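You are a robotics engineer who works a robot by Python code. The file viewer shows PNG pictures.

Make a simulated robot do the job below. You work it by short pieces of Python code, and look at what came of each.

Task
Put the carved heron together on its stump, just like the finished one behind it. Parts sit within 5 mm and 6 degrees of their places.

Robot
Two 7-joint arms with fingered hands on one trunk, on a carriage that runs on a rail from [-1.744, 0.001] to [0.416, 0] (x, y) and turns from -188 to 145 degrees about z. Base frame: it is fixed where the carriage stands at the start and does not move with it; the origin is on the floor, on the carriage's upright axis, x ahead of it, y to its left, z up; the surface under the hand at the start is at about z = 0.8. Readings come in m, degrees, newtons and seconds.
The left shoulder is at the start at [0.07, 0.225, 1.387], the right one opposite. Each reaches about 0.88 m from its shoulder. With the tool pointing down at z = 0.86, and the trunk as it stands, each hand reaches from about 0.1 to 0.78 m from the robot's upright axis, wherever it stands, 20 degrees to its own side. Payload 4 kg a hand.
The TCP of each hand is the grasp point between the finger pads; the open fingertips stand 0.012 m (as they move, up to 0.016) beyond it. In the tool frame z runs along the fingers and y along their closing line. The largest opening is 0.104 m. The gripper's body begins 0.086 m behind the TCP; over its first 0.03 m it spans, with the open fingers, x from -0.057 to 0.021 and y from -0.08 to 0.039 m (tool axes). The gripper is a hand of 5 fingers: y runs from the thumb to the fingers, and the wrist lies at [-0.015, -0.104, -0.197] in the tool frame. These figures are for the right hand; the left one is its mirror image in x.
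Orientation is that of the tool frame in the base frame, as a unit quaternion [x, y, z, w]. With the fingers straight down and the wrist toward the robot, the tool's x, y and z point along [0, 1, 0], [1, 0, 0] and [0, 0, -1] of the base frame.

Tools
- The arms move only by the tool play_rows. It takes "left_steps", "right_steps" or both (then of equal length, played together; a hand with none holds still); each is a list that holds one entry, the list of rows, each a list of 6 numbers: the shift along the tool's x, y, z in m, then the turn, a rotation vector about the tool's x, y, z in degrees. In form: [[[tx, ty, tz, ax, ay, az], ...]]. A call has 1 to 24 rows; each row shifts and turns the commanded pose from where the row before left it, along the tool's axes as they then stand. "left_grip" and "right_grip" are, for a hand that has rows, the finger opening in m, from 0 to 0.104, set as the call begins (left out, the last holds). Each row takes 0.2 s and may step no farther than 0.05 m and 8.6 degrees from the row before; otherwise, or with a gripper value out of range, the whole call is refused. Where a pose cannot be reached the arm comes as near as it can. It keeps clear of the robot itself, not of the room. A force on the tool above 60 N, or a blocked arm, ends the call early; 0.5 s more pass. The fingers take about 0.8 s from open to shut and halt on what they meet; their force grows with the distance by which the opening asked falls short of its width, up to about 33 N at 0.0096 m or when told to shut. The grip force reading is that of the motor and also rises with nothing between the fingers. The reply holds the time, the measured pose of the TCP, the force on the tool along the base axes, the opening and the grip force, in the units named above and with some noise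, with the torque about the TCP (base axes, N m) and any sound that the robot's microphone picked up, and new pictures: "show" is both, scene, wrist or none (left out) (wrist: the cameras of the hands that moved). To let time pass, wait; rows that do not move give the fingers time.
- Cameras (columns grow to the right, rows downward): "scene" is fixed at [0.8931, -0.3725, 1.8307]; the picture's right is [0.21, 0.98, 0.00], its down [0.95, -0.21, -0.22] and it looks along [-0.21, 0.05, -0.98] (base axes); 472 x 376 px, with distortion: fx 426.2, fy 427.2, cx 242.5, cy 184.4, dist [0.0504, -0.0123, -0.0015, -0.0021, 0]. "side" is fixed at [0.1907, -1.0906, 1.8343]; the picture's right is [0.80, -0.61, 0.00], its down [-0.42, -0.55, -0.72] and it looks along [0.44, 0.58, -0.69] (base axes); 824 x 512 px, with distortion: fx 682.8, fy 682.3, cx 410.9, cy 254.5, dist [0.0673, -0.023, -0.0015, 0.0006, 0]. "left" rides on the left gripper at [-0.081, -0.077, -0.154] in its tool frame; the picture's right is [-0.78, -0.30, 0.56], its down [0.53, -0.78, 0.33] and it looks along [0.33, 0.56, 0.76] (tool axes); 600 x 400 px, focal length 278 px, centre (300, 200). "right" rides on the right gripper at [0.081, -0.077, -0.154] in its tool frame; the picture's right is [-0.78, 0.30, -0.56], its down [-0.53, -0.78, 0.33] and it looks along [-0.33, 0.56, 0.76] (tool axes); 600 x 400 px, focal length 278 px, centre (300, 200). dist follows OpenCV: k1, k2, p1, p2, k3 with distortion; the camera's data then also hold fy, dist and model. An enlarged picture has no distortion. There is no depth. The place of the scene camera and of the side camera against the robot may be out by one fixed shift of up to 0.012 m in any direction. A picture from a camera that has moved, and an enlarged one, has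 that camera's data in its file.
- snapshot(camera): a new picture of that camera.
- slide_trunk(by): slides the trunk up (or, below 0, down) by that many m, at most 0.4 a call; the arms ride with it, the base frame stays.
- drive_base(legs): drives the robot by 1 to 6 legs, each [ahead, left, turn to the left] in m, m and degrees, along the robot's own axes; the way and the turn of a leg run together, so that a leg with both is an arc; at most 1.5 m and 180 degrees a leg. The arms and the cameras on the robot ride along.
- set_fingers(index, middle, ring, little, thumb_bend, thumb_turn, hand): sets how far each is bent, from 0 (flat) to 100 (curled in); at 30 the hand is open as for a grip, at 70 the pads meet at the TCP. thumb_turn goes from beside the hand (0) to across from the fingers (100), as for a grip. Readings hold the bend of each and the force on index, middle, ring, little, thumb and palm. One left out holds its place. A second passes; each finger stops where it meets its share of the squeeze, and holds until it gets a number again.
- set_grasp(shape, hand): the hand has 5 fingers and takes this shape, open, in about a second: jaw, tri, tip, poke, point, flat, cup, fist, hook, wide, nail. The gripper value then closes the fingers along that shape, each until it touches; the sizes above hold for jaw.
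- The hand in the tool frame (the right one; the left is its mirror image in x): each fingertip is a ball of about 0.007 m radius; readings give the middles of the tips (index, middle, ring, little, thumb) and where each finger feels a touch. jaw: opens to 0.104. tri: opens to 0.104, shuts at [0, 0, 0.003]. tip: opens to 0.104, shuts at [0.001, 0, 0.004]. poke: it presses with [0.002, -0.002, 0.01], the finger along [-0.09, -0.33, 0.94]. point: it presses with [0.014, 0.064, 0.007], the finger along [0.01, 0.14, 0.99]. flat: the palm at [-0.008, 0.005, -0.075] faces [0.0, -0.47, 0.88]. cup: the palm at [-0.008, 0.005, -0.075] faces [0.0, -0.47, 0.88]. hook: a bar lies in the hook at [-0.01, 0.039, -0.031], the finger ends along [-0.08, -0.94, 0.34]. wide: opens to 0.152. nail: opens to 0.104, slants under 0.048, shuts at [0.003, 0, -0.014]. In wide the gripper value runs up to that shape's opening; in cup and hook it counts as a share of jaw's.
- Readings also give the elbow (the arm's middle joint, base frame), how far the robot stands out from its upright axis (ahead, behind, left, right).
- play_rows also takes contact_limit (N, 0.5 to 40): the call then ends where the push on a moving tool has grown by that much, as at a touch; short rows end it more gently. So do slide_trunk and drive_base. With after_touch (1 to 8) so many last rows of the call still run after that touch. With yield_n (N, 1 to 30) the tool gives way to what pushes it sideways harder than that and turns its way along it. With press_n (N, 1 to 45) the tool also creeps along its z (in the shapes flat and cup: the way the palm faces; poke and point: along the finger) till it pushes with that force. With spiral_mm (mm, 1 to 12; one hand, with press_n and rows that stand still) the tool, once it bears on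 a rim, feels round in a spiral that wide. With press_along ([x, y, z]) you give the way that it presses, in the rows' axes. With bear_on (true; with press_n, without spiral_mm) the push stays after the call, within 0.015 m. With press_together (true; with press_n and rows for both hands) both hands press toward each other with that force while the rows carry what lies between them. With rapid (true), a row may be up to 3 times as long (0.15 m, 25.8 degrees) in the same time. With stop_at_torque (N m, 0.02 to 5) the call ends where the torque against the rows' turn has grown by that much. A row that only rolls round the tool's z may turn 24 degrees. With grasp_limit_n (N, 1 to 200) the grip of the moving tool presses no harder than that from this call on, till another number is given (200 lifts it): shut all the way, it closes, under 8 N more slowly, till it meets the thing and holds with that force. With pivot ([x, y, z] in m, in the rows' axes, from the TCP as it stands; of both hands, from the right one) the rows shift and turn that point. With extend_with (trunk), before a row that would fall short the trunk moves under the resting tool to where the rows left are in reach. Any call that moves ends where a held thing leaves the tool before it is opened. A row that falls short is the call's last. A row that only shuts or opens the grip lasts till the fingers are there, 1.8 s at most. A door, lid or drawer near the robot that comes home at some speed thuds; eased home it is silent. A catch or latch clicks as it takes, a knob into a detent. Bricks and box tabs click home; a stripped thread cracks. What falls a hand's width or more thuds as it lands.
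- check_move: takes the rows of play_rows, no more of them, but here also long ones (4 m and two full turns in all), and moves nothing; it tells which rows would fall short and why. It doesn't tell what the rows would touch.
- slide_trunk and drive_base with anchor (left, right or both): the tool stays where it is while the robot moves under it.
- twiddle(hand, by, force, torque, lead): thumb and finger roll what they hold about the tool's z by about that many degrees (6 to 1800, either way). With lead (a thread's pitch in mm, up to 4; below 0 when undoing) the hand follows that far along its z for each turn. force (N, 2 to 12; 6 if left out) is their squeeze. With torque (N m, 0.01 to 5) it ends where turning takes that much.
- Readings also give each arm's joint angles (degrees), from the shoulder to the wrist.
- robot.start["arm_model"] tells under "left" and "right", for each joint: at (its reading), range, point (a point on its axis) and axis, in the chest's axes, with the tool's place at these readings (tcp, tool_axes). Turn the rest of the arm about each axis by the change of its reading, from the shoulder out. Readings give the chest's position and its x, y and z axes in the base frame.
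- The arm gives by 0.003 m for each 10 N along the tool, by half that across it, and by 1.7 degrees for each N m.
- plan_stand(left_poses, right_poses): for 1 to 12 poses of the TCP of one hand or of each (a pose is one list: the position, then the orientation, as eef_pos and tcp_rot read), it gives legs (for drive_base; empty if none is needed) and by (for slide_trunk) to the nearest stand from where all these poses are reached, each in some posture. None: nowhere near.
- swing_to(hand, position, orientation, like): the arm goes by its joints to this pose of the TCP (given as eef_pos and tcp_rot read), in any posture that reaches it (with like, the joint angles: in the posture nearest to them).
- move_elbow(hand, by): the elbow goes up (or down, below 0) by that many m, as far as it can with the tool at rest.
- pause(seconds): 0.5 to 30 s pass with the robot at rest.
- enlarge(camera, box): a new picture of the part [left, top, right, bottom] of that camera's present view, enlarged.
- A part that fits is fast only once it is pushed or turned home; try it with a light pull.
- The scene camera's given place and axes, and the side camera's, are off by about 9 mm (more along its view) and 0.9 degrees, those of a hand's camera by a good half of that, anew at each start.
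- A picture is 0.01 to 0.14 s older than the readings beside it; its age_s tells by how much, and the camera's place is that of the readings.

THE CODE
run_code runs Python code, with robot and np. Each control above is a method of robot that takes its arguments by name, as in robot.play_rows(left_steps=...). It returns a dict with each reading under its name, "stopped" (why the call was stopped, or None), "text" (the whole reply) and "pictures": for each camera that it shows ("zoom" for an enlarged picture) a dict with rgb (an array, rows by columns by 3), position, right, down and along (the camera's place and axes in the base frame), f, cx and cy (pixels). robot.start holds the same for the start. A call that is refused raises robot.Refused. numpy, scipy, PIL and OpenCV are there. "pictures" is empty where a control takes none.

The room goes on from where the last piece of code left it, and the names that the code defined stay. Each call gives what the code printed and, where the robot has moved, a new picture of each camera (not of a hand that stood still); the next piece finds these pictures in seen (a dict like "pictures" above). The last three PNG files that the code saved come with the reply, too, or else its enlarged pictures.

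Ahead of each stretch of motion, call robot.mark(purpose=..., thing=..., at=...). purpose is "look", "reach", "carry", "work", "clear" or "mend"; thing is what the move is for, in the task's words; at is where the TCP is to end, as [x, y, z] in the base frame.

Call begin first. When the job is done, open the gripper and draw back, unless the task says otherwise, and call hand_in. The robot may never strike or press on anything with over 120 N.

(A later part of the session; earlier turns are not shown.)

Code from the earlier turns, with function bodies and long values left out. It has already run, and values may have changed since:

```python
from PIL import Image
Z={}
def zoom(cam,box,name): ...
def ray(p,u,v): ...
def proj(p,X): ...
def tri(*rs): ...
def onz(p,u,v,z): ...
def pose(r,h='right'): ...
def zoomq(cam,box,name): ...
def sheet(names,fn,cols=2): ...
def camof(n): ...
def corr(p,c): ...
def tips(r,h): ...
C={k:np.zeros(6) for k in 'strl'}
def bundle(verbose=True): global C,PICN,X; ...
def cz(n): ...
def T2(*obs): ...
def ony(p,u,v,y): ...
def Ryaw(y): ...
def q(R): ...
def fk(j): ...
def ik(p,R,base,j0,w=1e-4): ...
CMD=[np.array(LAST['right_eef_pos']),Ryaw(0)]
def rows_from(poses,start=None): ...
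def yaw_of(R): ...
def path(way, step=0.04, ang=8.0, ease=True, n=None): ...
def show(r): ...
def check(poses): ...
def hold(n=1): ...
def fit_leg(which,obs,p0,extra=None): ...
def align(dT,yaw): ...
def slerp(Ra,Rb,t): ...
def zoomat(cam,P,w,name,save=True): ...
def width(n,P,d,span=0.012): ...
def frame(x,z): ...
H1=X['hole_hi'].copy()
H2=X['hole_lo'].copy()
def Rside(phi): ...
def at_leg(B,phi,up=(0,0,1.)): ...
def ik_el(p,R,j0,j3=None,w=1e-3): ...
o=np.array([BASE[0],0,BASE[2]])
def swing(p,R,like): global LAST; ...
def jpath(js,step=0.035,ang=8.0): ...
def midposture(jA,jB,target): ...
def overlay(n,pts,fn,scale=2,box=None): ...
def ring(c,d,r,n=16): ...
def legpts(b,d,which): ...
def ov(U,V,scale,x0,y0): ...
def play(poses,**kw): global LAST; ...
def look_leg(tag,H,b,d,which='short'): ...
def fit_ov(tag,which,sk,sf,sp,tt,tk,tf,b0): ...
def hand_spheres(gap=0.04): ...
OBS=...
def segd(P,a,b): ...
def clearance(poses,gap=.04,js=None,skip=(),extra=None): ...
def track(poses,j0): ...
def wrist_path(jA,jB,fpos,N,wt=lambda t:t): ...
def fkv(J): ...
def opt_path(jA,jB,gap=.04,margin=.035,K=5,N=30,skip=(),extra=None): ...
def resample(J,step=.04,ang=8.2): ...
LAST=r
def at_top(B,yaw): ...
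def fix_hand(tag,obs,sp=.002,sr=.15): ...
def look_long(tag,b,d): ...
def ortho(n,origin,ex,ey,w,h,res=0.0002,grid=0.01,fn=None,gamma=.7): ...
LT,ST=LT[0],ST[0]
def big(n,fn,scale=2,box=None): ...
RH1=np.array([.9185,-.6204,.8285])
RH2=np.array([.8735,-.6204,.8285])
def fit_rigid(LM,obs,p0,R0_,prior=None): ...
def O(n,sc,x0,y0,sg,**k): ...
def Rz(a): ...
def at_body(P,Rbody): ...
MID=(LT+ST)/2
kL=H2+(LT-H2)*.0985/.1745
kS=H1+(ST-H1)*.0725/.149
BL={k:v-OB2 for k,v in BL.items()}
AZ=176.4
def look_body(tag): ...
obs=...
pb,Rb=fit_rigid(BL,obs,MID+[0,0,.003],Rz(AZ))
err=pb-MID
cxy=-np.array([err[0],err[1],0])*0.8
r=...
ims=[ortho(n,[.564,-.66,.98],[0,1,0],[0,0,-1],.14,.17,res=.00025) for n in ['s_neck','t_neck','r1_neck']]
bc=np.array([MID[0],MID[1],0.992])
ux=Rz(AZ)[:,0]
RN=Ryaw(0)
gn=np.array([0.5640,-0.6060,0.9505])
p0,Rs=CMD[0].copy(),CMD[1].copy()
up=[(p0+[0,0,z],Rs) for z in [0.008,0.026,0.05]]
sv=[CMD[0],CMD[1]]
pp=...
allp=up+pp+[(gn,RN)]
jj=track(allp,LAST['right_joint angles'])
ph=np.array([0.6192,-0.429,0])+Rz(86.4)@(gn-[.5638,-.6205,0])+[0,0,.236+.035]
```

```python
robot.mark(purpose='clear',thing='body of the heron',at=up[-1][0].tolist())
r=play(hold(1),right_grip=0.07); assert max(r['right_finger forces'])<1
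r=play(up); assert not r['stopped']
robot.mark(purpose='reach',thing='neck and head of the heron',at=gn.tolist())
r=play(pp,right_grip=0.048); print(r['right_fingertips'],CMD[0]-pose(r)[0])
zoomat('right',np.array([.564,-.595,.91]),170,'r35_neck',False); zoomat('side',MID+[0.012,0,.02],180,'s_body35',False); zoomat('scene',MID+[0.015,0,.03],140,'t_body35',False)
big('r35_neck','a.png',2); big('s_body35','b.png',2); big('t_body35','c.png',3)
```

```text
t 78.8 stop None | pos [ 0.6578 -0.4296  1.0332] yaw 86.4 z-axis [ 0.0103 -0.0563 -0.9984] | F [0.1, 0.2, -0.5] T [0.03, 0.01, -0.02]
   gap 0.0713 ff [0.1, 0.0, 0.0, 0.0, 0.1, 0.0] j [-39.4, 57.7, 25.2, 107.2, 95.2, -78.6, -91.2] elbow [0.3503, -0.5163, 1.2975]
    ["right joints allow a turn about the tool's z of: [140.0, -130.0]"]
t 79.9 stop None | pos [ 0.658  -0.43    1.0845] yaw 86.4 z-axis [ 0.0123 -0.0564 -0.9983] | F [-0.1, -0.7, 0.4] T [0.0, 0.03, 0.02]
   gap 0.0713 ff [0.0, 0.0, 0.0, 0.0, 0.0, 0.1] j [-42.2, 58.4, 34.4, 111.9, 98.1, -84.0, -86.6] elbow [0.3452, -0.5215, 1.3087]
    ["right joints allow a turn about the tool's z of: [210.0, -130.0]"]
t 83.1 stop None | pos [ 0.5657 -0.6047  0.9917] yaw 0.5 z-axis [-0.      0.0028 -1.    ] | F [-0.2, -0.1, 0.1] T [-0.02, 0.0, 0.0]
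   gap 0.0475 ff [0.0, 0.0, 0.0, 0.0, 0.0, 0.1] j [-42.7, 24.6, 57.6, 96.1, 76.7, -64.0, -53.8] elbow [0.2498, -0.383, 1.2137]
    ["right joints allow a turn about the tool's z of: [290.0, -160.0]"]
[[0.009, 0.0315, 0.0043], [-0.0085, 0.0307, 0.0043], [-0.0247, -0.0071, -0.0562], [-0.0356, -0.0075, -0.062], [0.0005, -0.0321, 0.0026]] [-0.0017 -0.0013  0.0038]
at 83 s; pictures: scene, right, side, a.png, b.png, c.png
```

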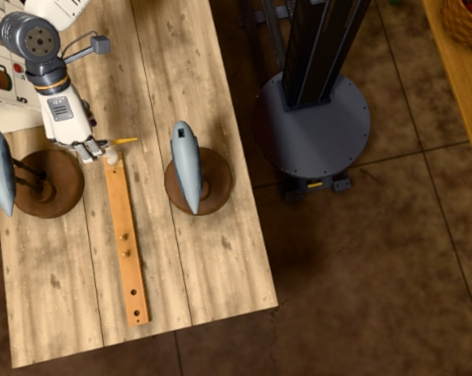

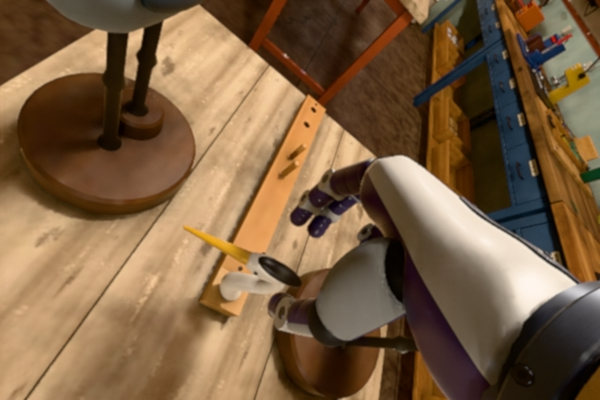

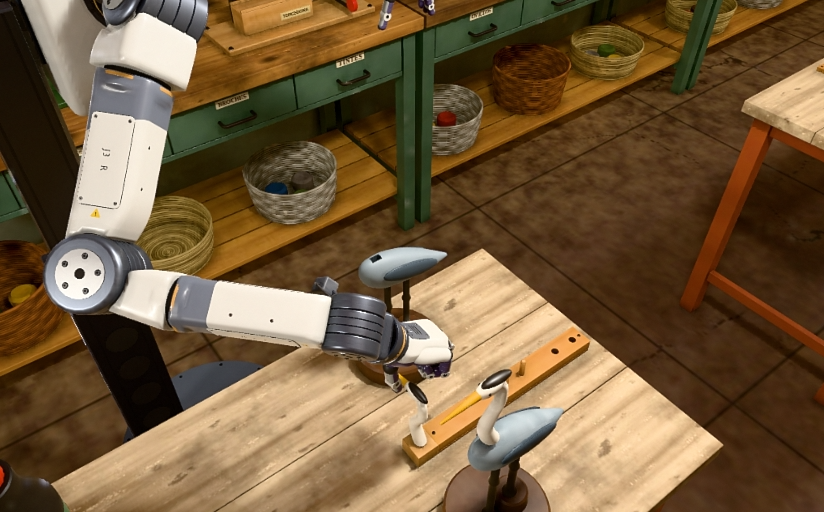

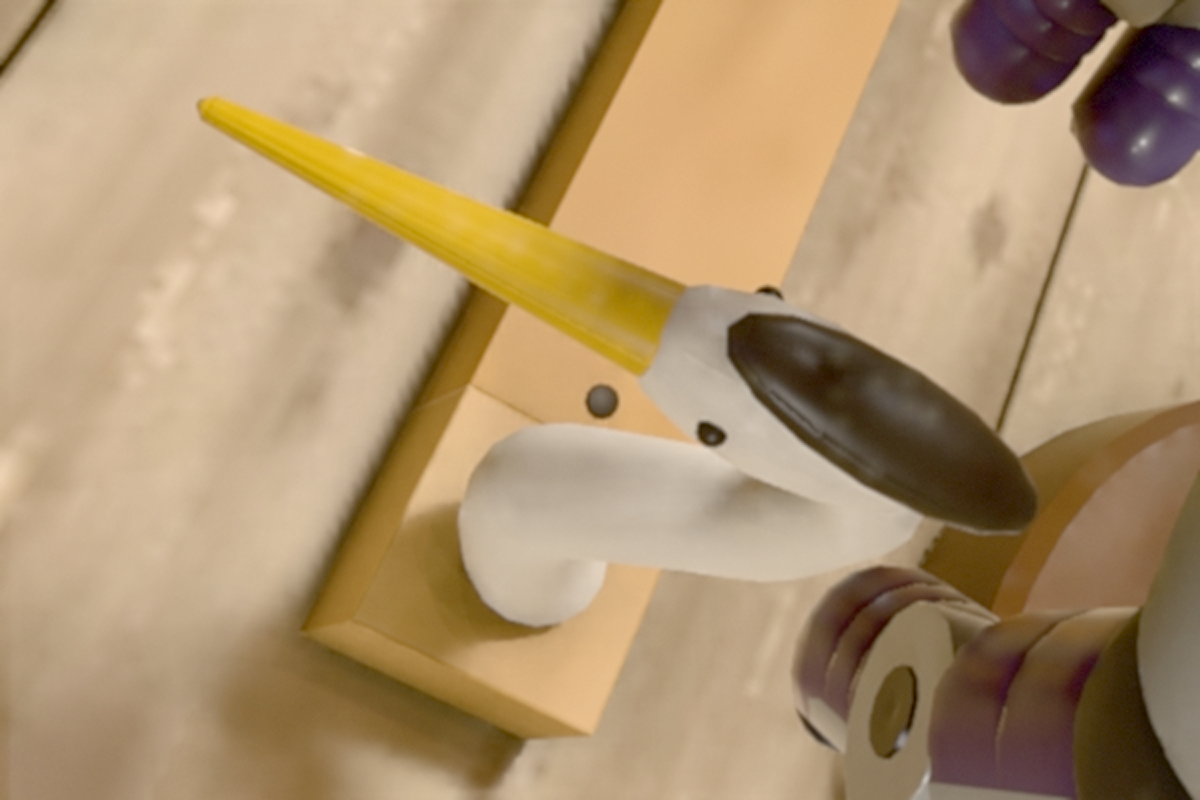

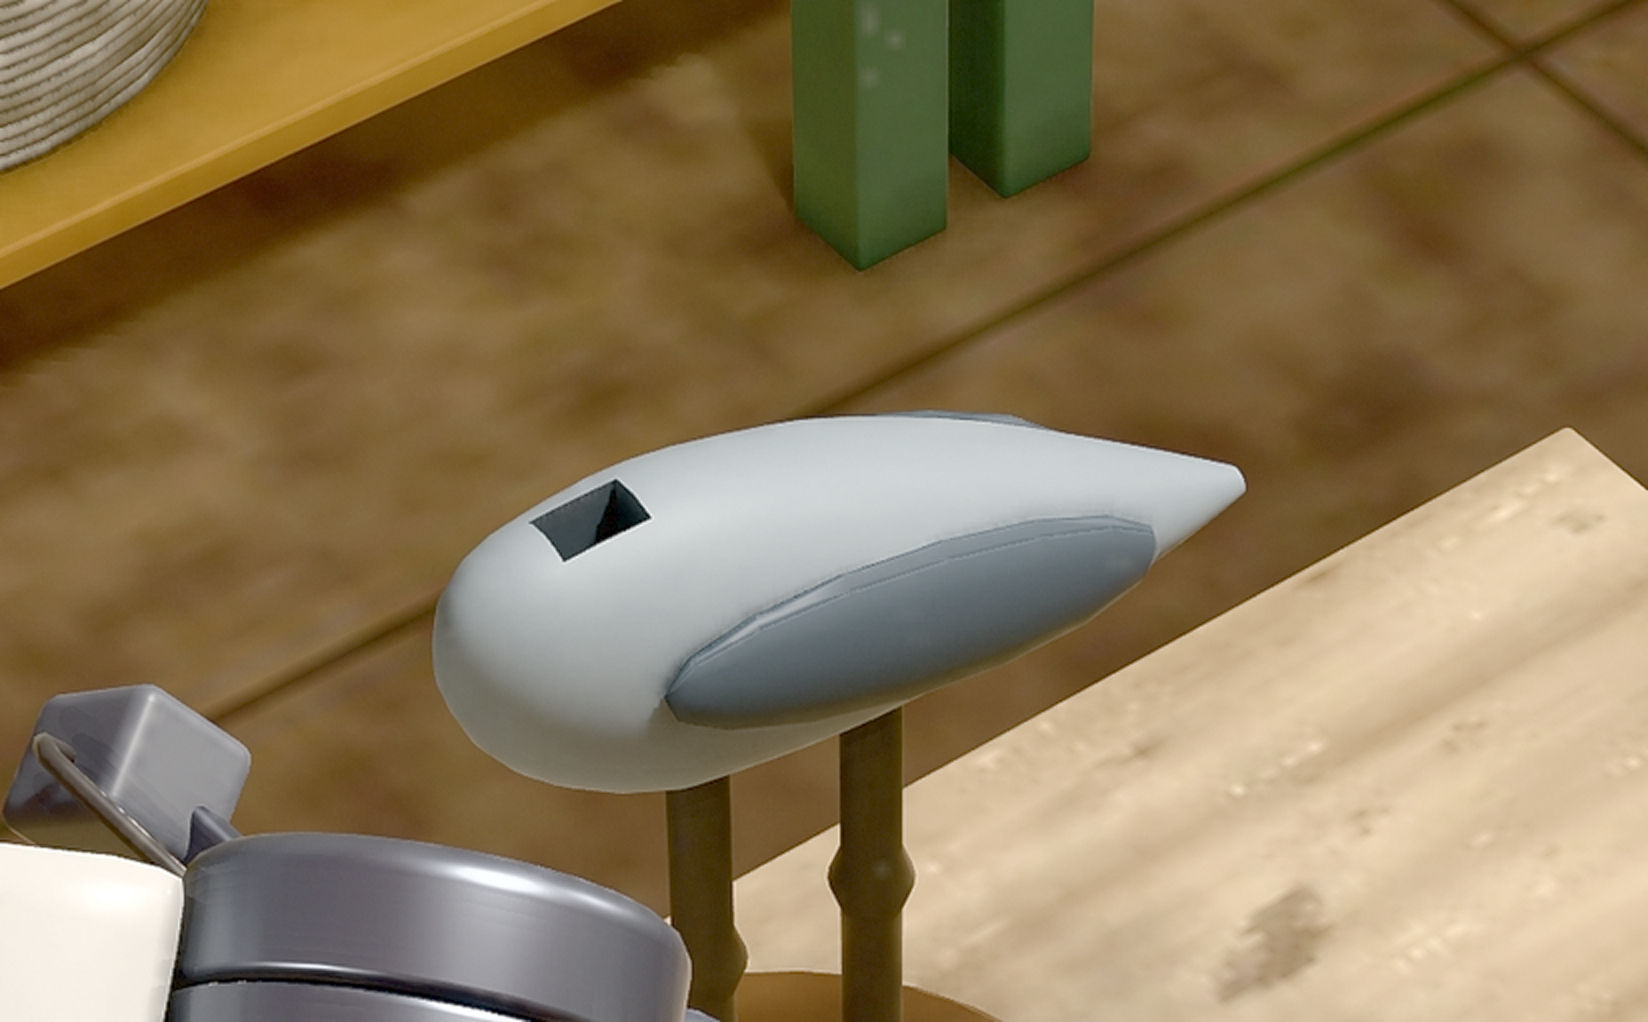

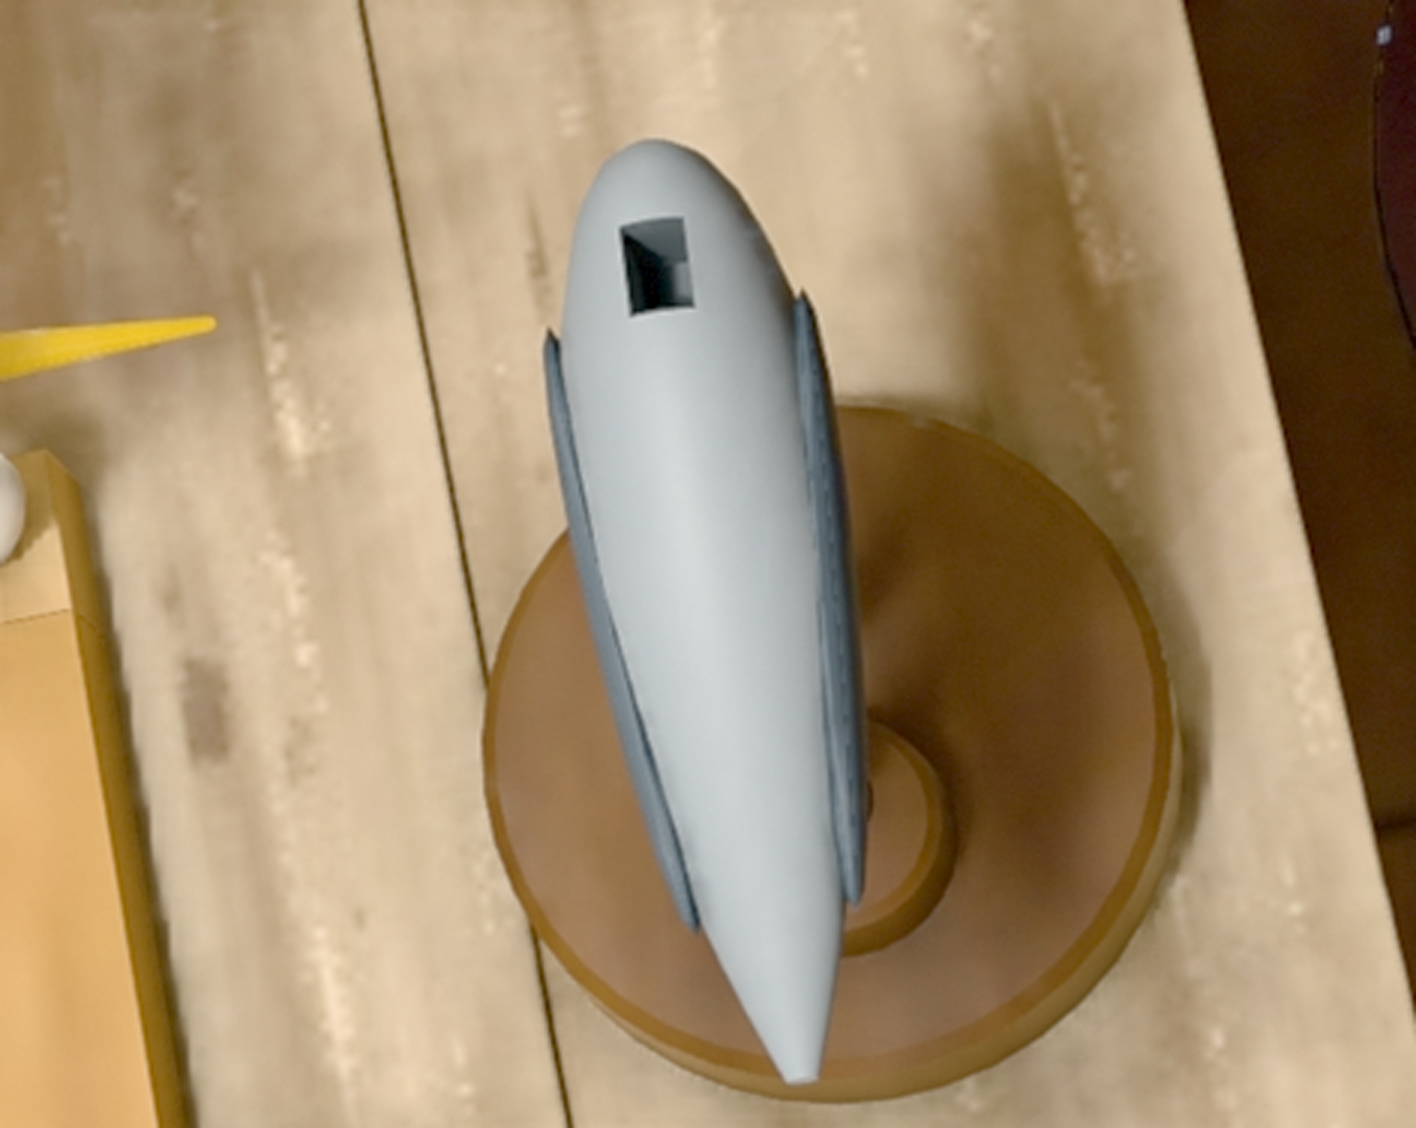

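```python
obs=O('s_body35',2,0,0,.0003,a=(564,561),b=(529,521),c=(617,480),d=(651,517),wl=(667,697),tail=(1241,477))+O('t_body35',3,0,0,.0003,a=(620,227),b=(684,217),c=(695,307),d=(630,315),wl=(550,329),wr=(803,290),tail=(801,1080))
pb,Rb=fit_rigid(BL,obs,[MID[0],MID[1],.992],Rz(AZ))
SOC=pb+Rb@np.mean([BL[k] for k in 'abcd'],0); print('socket',SOC,'body - legs mid',pb-MID,'tail',pb+Rb@BL['tail'])
c=cz('r35_neck'); pm,Rm=pose(LAST)
for k,uv in [('beak',(201,107)),('eyeL',(711,434)),('cap_back',(1032,515)),('screw2',(601,400))]:
    P=onz(c,*ov(*uv,2,0,0),X[k][2]); print(k,P-X[k],'tool',Rm.T@(P-pm))
zoomq('right',[60,60,210,160],'r35_st'); zoomq('right',[260,85,380,165],'r35_rack'); sheet(['r35_st','r35_rack'],'a.png')
print(proj(cz('r35_st'),np.array([H1,H2])),proj(cz('r35_rack'),np.array([RH1,RH2,X['screw1']])))
```

```text
pos [ 0.6585 -0.431   0.992 ] rot vs nominal (deg, base xyz) [ 0.821  -0.2731 -0.1143] 
 res [-1.4  0.3 -0.4 -0.2 -0.3 -1.1 -0.4  0.4  0.4  0.1 -1.7 -0.7  0.4 -0.2 -0.3  0.3 -0.6  1.  -0.1  1.4 -0.7  0.5 -0.3  0.9 -1.2 -1. ] 
 sd [0.3002 0.6843 0.2301 0.7003 0.2454 0.3242]
socket [ 0.6194 -0.4292  1.0637] body - legs mid [ 0.0006  0.0004 -0.0238] tail [ 0.7591 -0.4384  1.0015]
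beak [-0.002   0.0002  0.    ] tool [ 0.0717 -0.0027  0.0538]
eyeL [-0.0012  0.0011  0.    ] tool [ 0.0097 -0.0117  0.0414]
cap_back [-0.0017  0.0011  0.    ] tool [-0.0294 -0.0035  0.0378]
screw2 [-0.0009  0.0007  0.    ] tool [-0.0153  0.025   0.1626]
a.png 400 600
[[310.317  186.881 ]
 [200.1042 323.2062]] [[270.1729 121.2739]
 [236.1074 195.3645]
 [282.9043  94.8822]]
at 83 s; pictures: a.png
```

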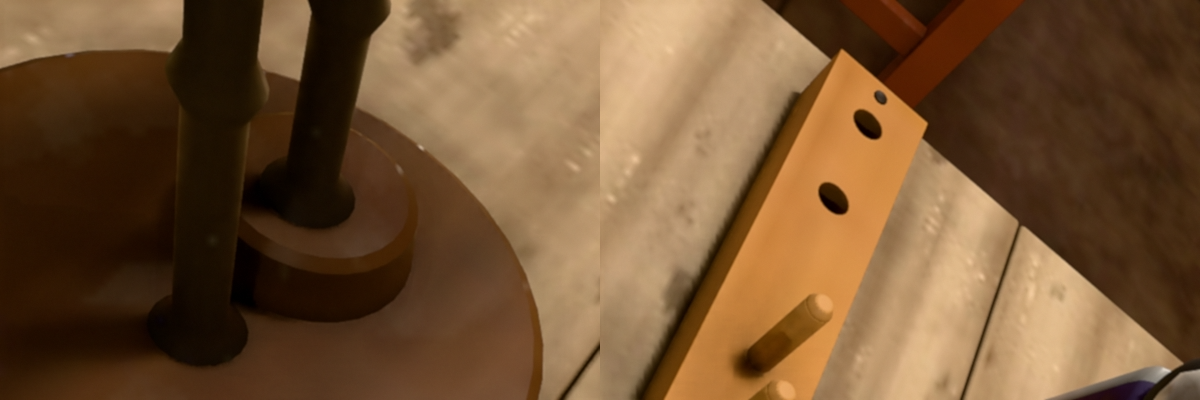

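```python
def true_tcp(name,r):
    pm,Rm=pose(r); c0=corr(Z[name],C['r']); c1=cz(name)
    A0=np.array([c0['right'],c0['down'],c0['along']]).T; A1=np.array([c1['right'],c1['down'],c1['along']]).T
    D=A1@A0.T; return c1['position']+D@(pm-c0['position']),D@Rm
fix_hand('35',[('r35_neck',X[k],*ov(*uv,2,0,0)) for k,uv in [('beak',(201,107)),('eyeL',(711,434)),('screw2',(601,400))]]+[('r35_st',H1,307,191),('r35_st',H2,197,327),('r35_rack',RH1,268,124),('r35_rack',RH2,233.5,198),('r35_rack',X['screw1'],280.5,97)],sr=.2)
pt,Rt=true_tcp('r35_neck',LAST); print('true',pt,'cmd',CMD[0],'yaw',yaw_of(Rt))
dlt=CMD[0]-pt
g3=gn+dlt*np.array([.7,.7,.5]); print(g3)
r=play(path([(g3+[0,0,0.02],RN),(g3,RN)],step=0.015),right_grip=0.04); print(CMD[0]-pose(r)[0],r['right_fingertips'])
zoomat('right',np.array([.564,-.595,.92]),190,'r36_neck',False); zoomq('right',[260,60,380,140],'r36_rack'); zoomat('side',np.array([.564,-.6,.92]),137,'s_neck36',False)
big('r36_neck','a.png',2); big('r36_rack','b.png',1); big('s_neck36','c.png',1)
```

```text
hand fix [ 1.6151 -1.2609 -0.495 ] [-0.0542 -0.0731 -0.0238] [ 0.4 -1.8  0.2  1.  -0.4  0.7  0.1  0.1  0.1  0.2 -0.3 -0.5 -0.  -0.1  0.1  0.2]
true [ 0.5667 -0.605   0.9932] cmd [ 0.564  -0.606   0.9955] yaw 0.498898703017772
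[ 0.5621 -0.6067  0.9516]
t 84.2 stop None | pos [ 0.5633 -0.606   0.9481] yaw 0.0 z-axis [ 0.      0.0085 -1.    ] | F [0.3, 0.7, 1.2] T [0.0, -0.02, -0.05]
   gap 0.0394 ff [0.0, 0.1, 0.0, 0.0, 0.0, 0.0] j [-39.5, 23.6, 54.3, 89.7, 76.1, -60.7, -59.0] elbow [0.2627, -0.3788, 1.2006]
    ["right joints allow a turn about the tool's z of: [280.0, -150.0]"]
[-0.0012 -0.0007  0.0035] [[0.009, 0.0266, 0.0037], [-0.009, 0.0263, 0.0042], [-0.0253, -0.0068, -0.0545], [-0.0358, -0.0083, -0.0608], [-0.0006, -0.0277, 0.0023]]
at 84 s; pictures: scene, right, side, a.png, b.png, c.png
```

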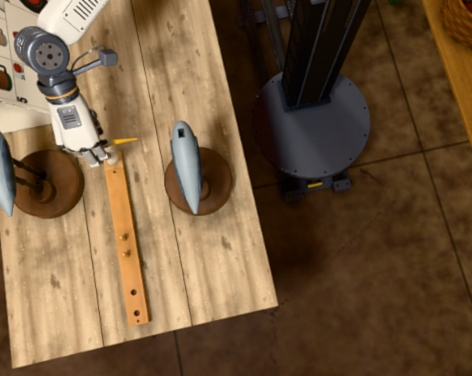

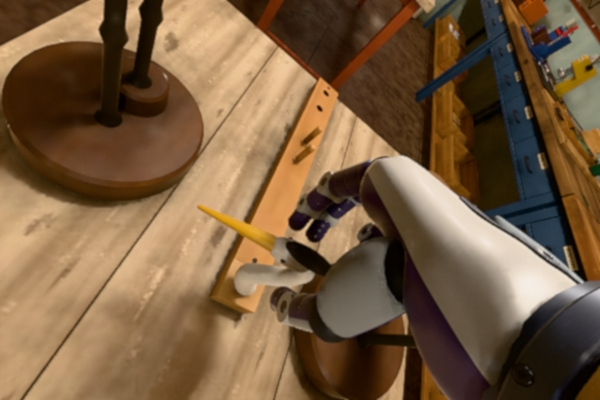

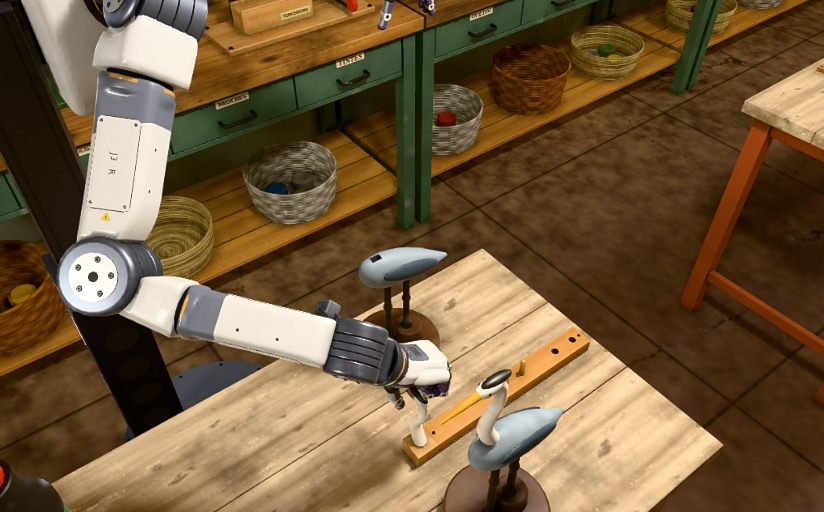

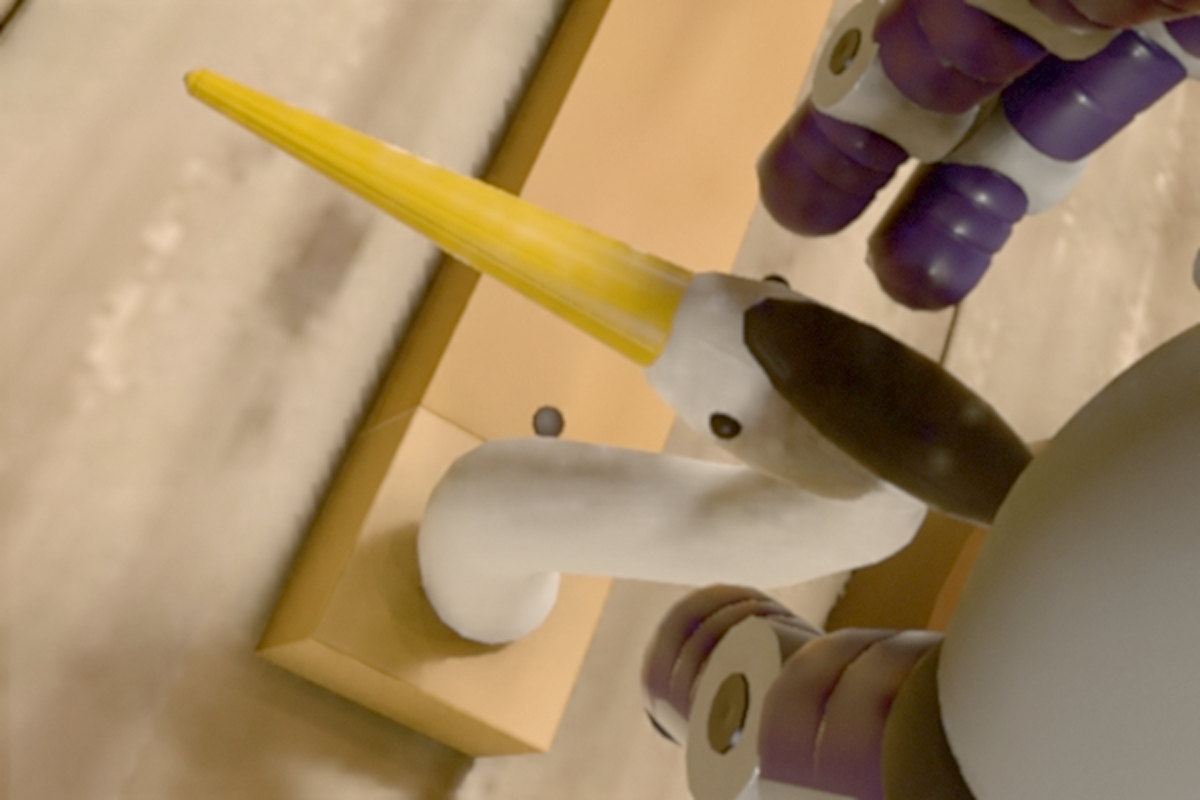

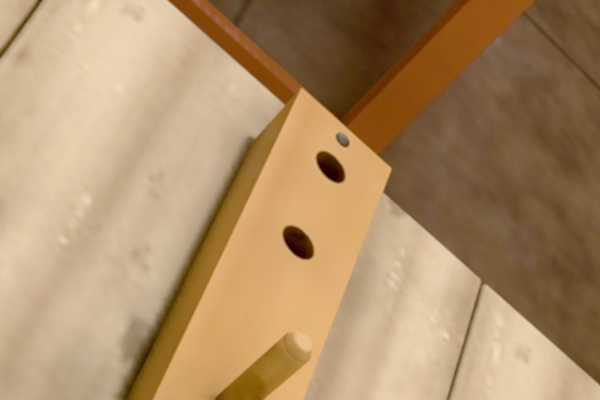

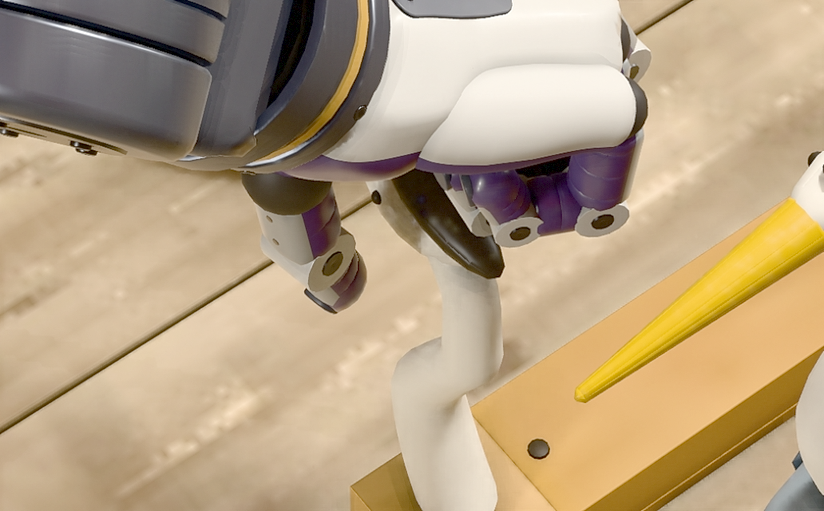

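```python
fix_hand('36',[('r36_neck',X[k],*ov(*uv,2,0,0)) for k,uv in [('beak',(189,80)),('eyeL',(725,426)),('screw2',(548,421))]]+[('r36_rack',RH1,330.5,167),('r36_rack',RH2,298.5,242),('r36_rack',X['screw1'],343,139)],sr=.2)
pt,Rt=true_tcp('r36_neck',LAST); print('true',pt,'cmd',CMD[0])
print('tips',np.array(LAST['right_fingertips'])[[0,1,4]]@Rt.T+pt)
def ell(c,ax):
    return [np.array(c)+np.array(ax)*[np.sin(a)*np.cos(b_),np.cos(a),np.sin(a)*np.sin(b_)] for a in np.linspace(.2,2.94,12) for b_ in np.linspace(0,6.28,24)]
E=ell([.564,-.604,.9475],[.0095,.021,.0115])
overlay('r36_neck',E,'a.png',3,[280,100,560,320]); overlay('r1_neck',E,'b.png',5,[260,90,400,200]); overlay('t_neck',E,'c.png',5,[60,60,240,160])
```

```text
hand fix [-0.1031  0.2524 -1.2297] [-0.0303 -0.2192 -0.0171] [ 0.6 -0.9 -0.1  0.6 -0.2  0.4  0.2 -0.8 -0.2  0.2 -0.2  0.4]
true [ 0.5621 -0.6051  0.9485] cmd [ 0.5621 -0.6067  0.9516]
tips [[ 0.5887 -0.5961  0.9448]
 [ 0.5884 -0.6141  0.9441]
 [ 0.5344 -0.6057  0.9463]]
at 84 s; pictures: a.png, b.png, c.png
```

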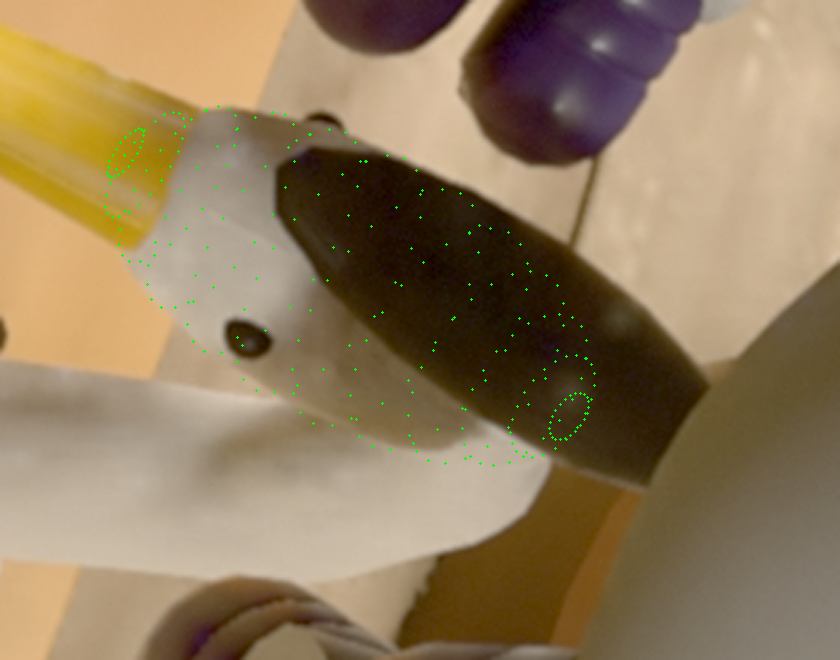

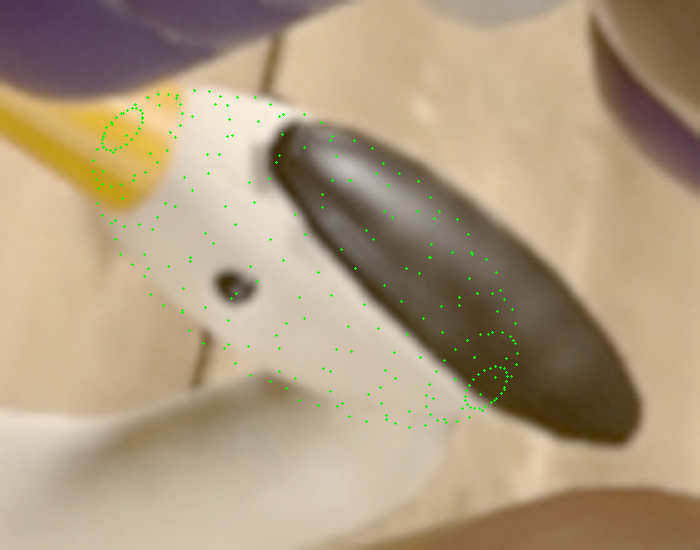

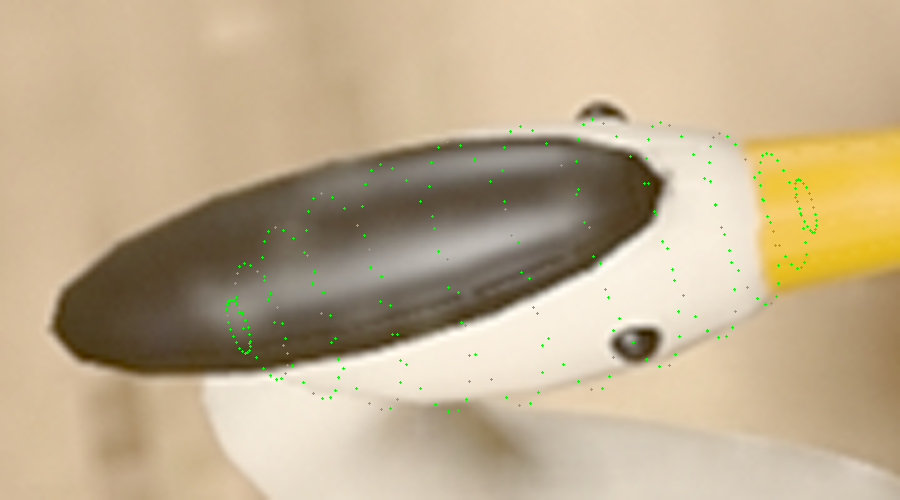

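```python
r=play([(CMD[0]+[0.0014,0.0006,0.0018],RN)])
r=play(hold(1),right_grip=0.009,grasp_limit_n=13)
print(r['right_fingertips'],r.get('right_touch'),r['right_finger_force'],r.get('right_mean force'))
zoomat('right',np.array([.564,-.595,.92]),190,'r37_neck',False); zoomat('side',np.array([.564,-.6,.89]),150,'s_neck37',False); zoomat('scene',np.array([.564,-.59,.92]),80,'t_neck37',False)
big('r37_neck','a.png',2); big('t_neck37','b.png',2); big('s_neck37','c.png',1)
```

```text
t 84.7 stop None | pos [ 0.5659 -0.6052  0.9497] yaw 0.0 z-axis [ 0.      0.0057 -1.    ] | F [0.4, 0.5, -0.3] T [0.0, 0.0, -0.02]
   gap 0.0394 ff [0.0, 0.0, 0.0, 0.1, 0.0, 0.0] j [-39.6, 23.6, 54.3, 90.3, 75.8, -60.8, -58.4] elbow [0.2619, -0.3771, 1.2001]
    ["right joints allow a turn about the tool's z of: [280.0, -150.0]"]
t 86.1 stop None | pos [ 0.566  -0.6049  0.9518] yaw 0.0 z-axis [ 0.      0.0085 -1.    ] | F [-0.8, 0.0, -0.2] T [-0.01, -0.02, 0.01]
   gap 0.0152 ff [5.6, 4.8, 0.0, 0.0, 10.6, 0.0] j [-39.6, 23.6, 54.3, 90.3, 75.8, -60.7, -58.3] elbow [0.2619, -0.3771, 1.2001]
    ["right joints allow a turn about the tool's z of: [280.0, -150.0]"]
[[0.009, 0.0132, 0.0037], [-0.0095, 0.0131, 0.0032], [-0.0254, -0.0067, -0.0609], [-0.0362, -0.0079, -0.0674], [0.0, -0.0142, 0.0023]] [[0.0084, 0.0082, 0.004], [-0.0096, 0.0077, 0.0028], None, None, [0.0007, -0.009, 0.0034]] 13.0 [-0.08, 0.08, 0.16]
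at 86 s; pictures: scene, right, side, a.png, b.png, c.png
```

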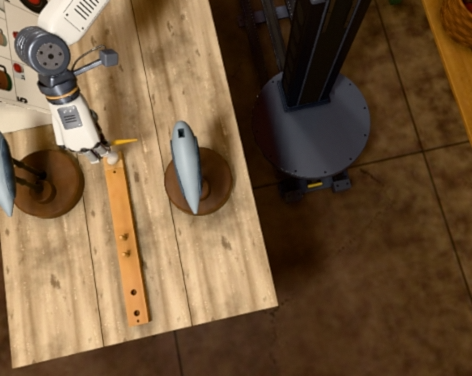

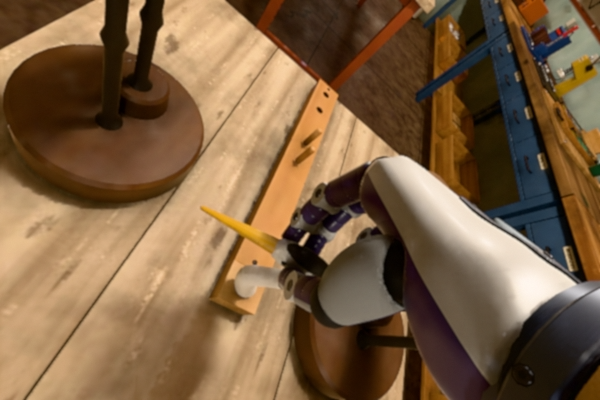

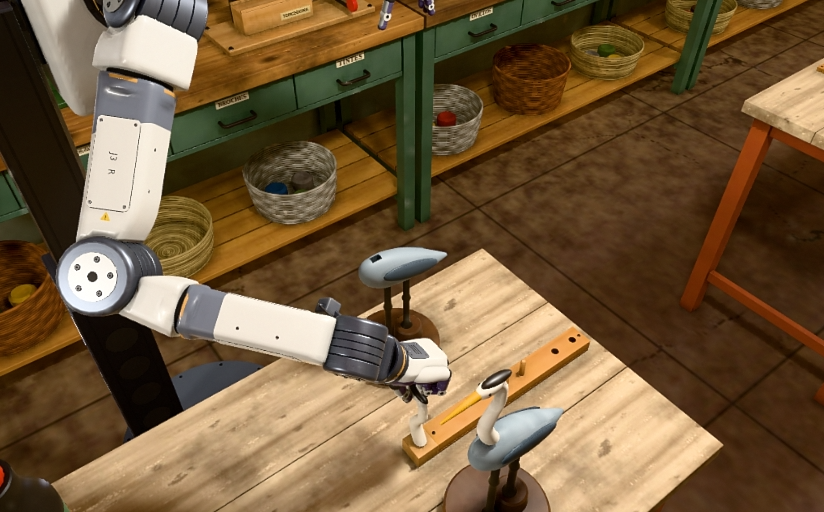

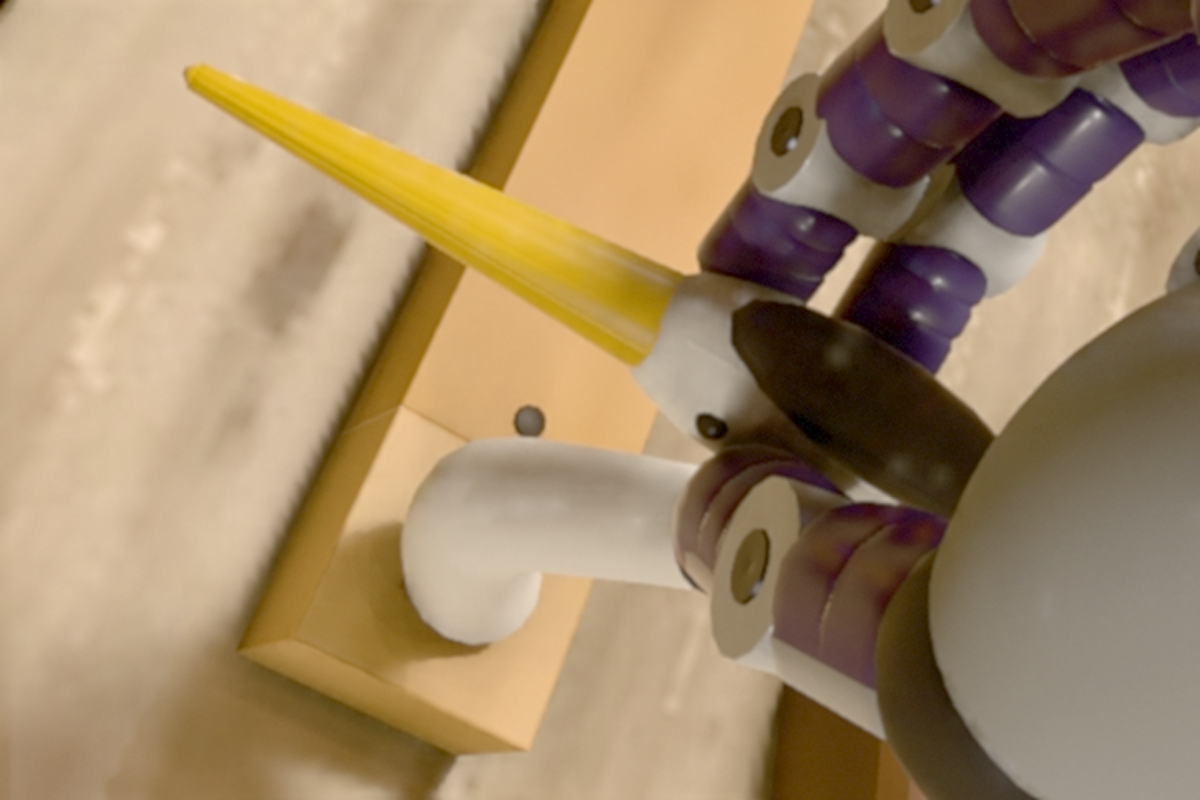

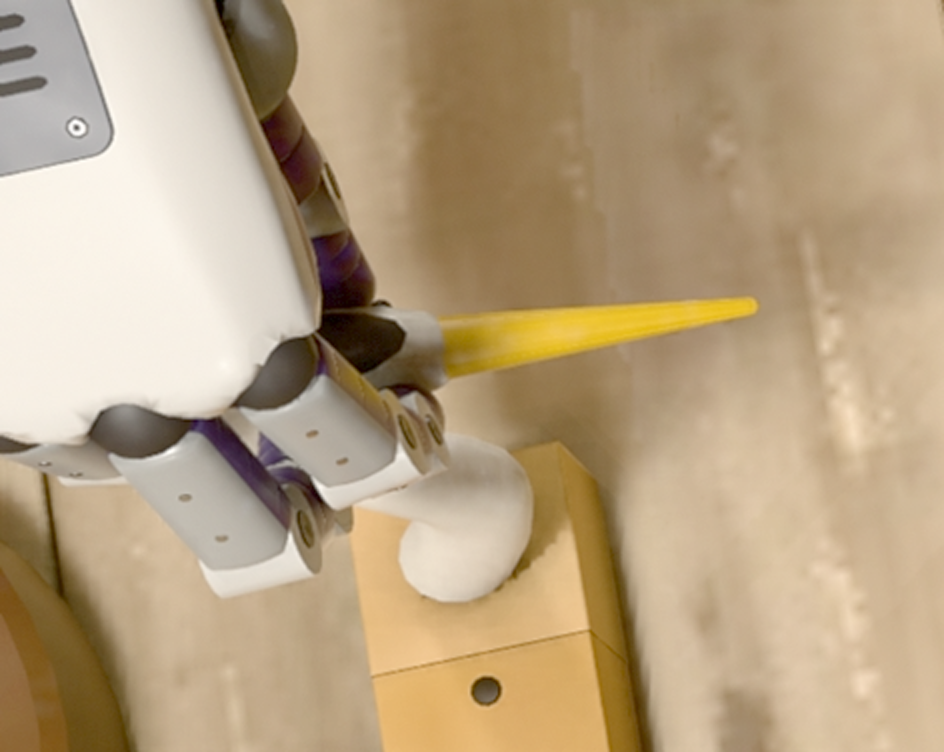

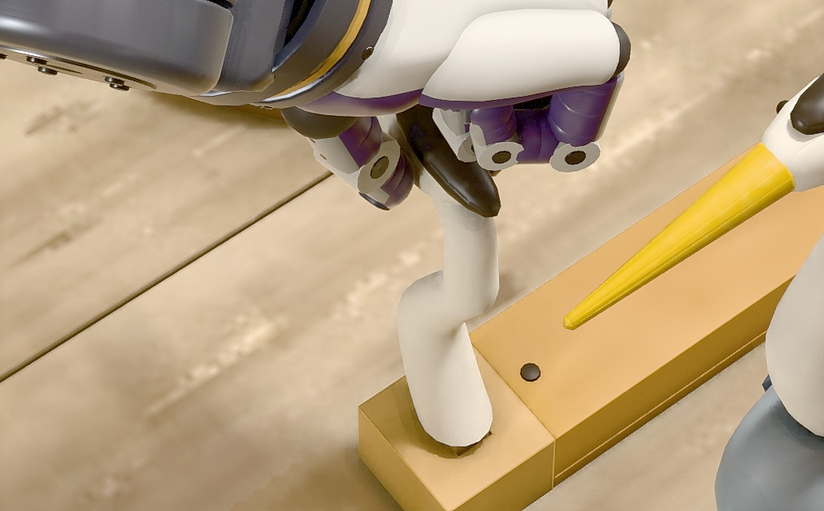

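```python
p0=CMD[0].copy(); Rs=CMD[1]; P_grip=p0.copy()
robot.mark(purpose='carry',thing='neck and head of the heron',at=(SOC+Rz(86.3)@(gn-[.5638,-.6205,.828])).tolist())
r=play([(p0+[0,0,z],Rs) for z in [0.003,0.009,0.018,0.029,0.042]])
print(r['right_fingertips'],r.get('right_touch'))
zoomat('right',np.array([.564,-.595,.962]),190,'r38_neck',False); zoomat('side',np.array([.564,-.61,.905]),150,'s_neck38',False); zoomat('scene',np.array([.564,-.59,.92]),80,'t_neck38',False)
big('r38_neck','a.png',2); big('t_neck38','b.png',2); big('s_neck38','c.png',2)
```

```text
t 87.6 stop None | pos [ 0.5649 -0.6052  0.9947] yaw 0.0 z-axis [ 0.      0.0057 -1.    ] | F [1.0, 0.7, 0.4] T [0.02, -0.03, 0.01]
   gap 0.0152 ff [6.1, 4.8, 0.0, 0.0, 10.8, 0.0] j [-42.9, 24.6, 57.8, 96.6, 76.5, -63.9, -53.0] elbow [0.2521, -0.3837, 1.2134]
    ["right joints allow a turn about the tool's z of: [290.0, -160.0]"]
[[0.0086, 0.0134, 0.0045], [-0.0095, 0.0131, 0.0032], [-0.0248, -0.0052, -0.0654], [-0.0372, -0.0054, -0.0697], [0.0, -0.0142, 0.0023]] [[0.0063, 0.0086, 0.0044], [-0.0091, 0.0077, 0.0018], None, None, [0.0006, -0.0078, 0.0034]]
at 88 s; pictures: scene, right, side, a.png, b.png, c.png
```

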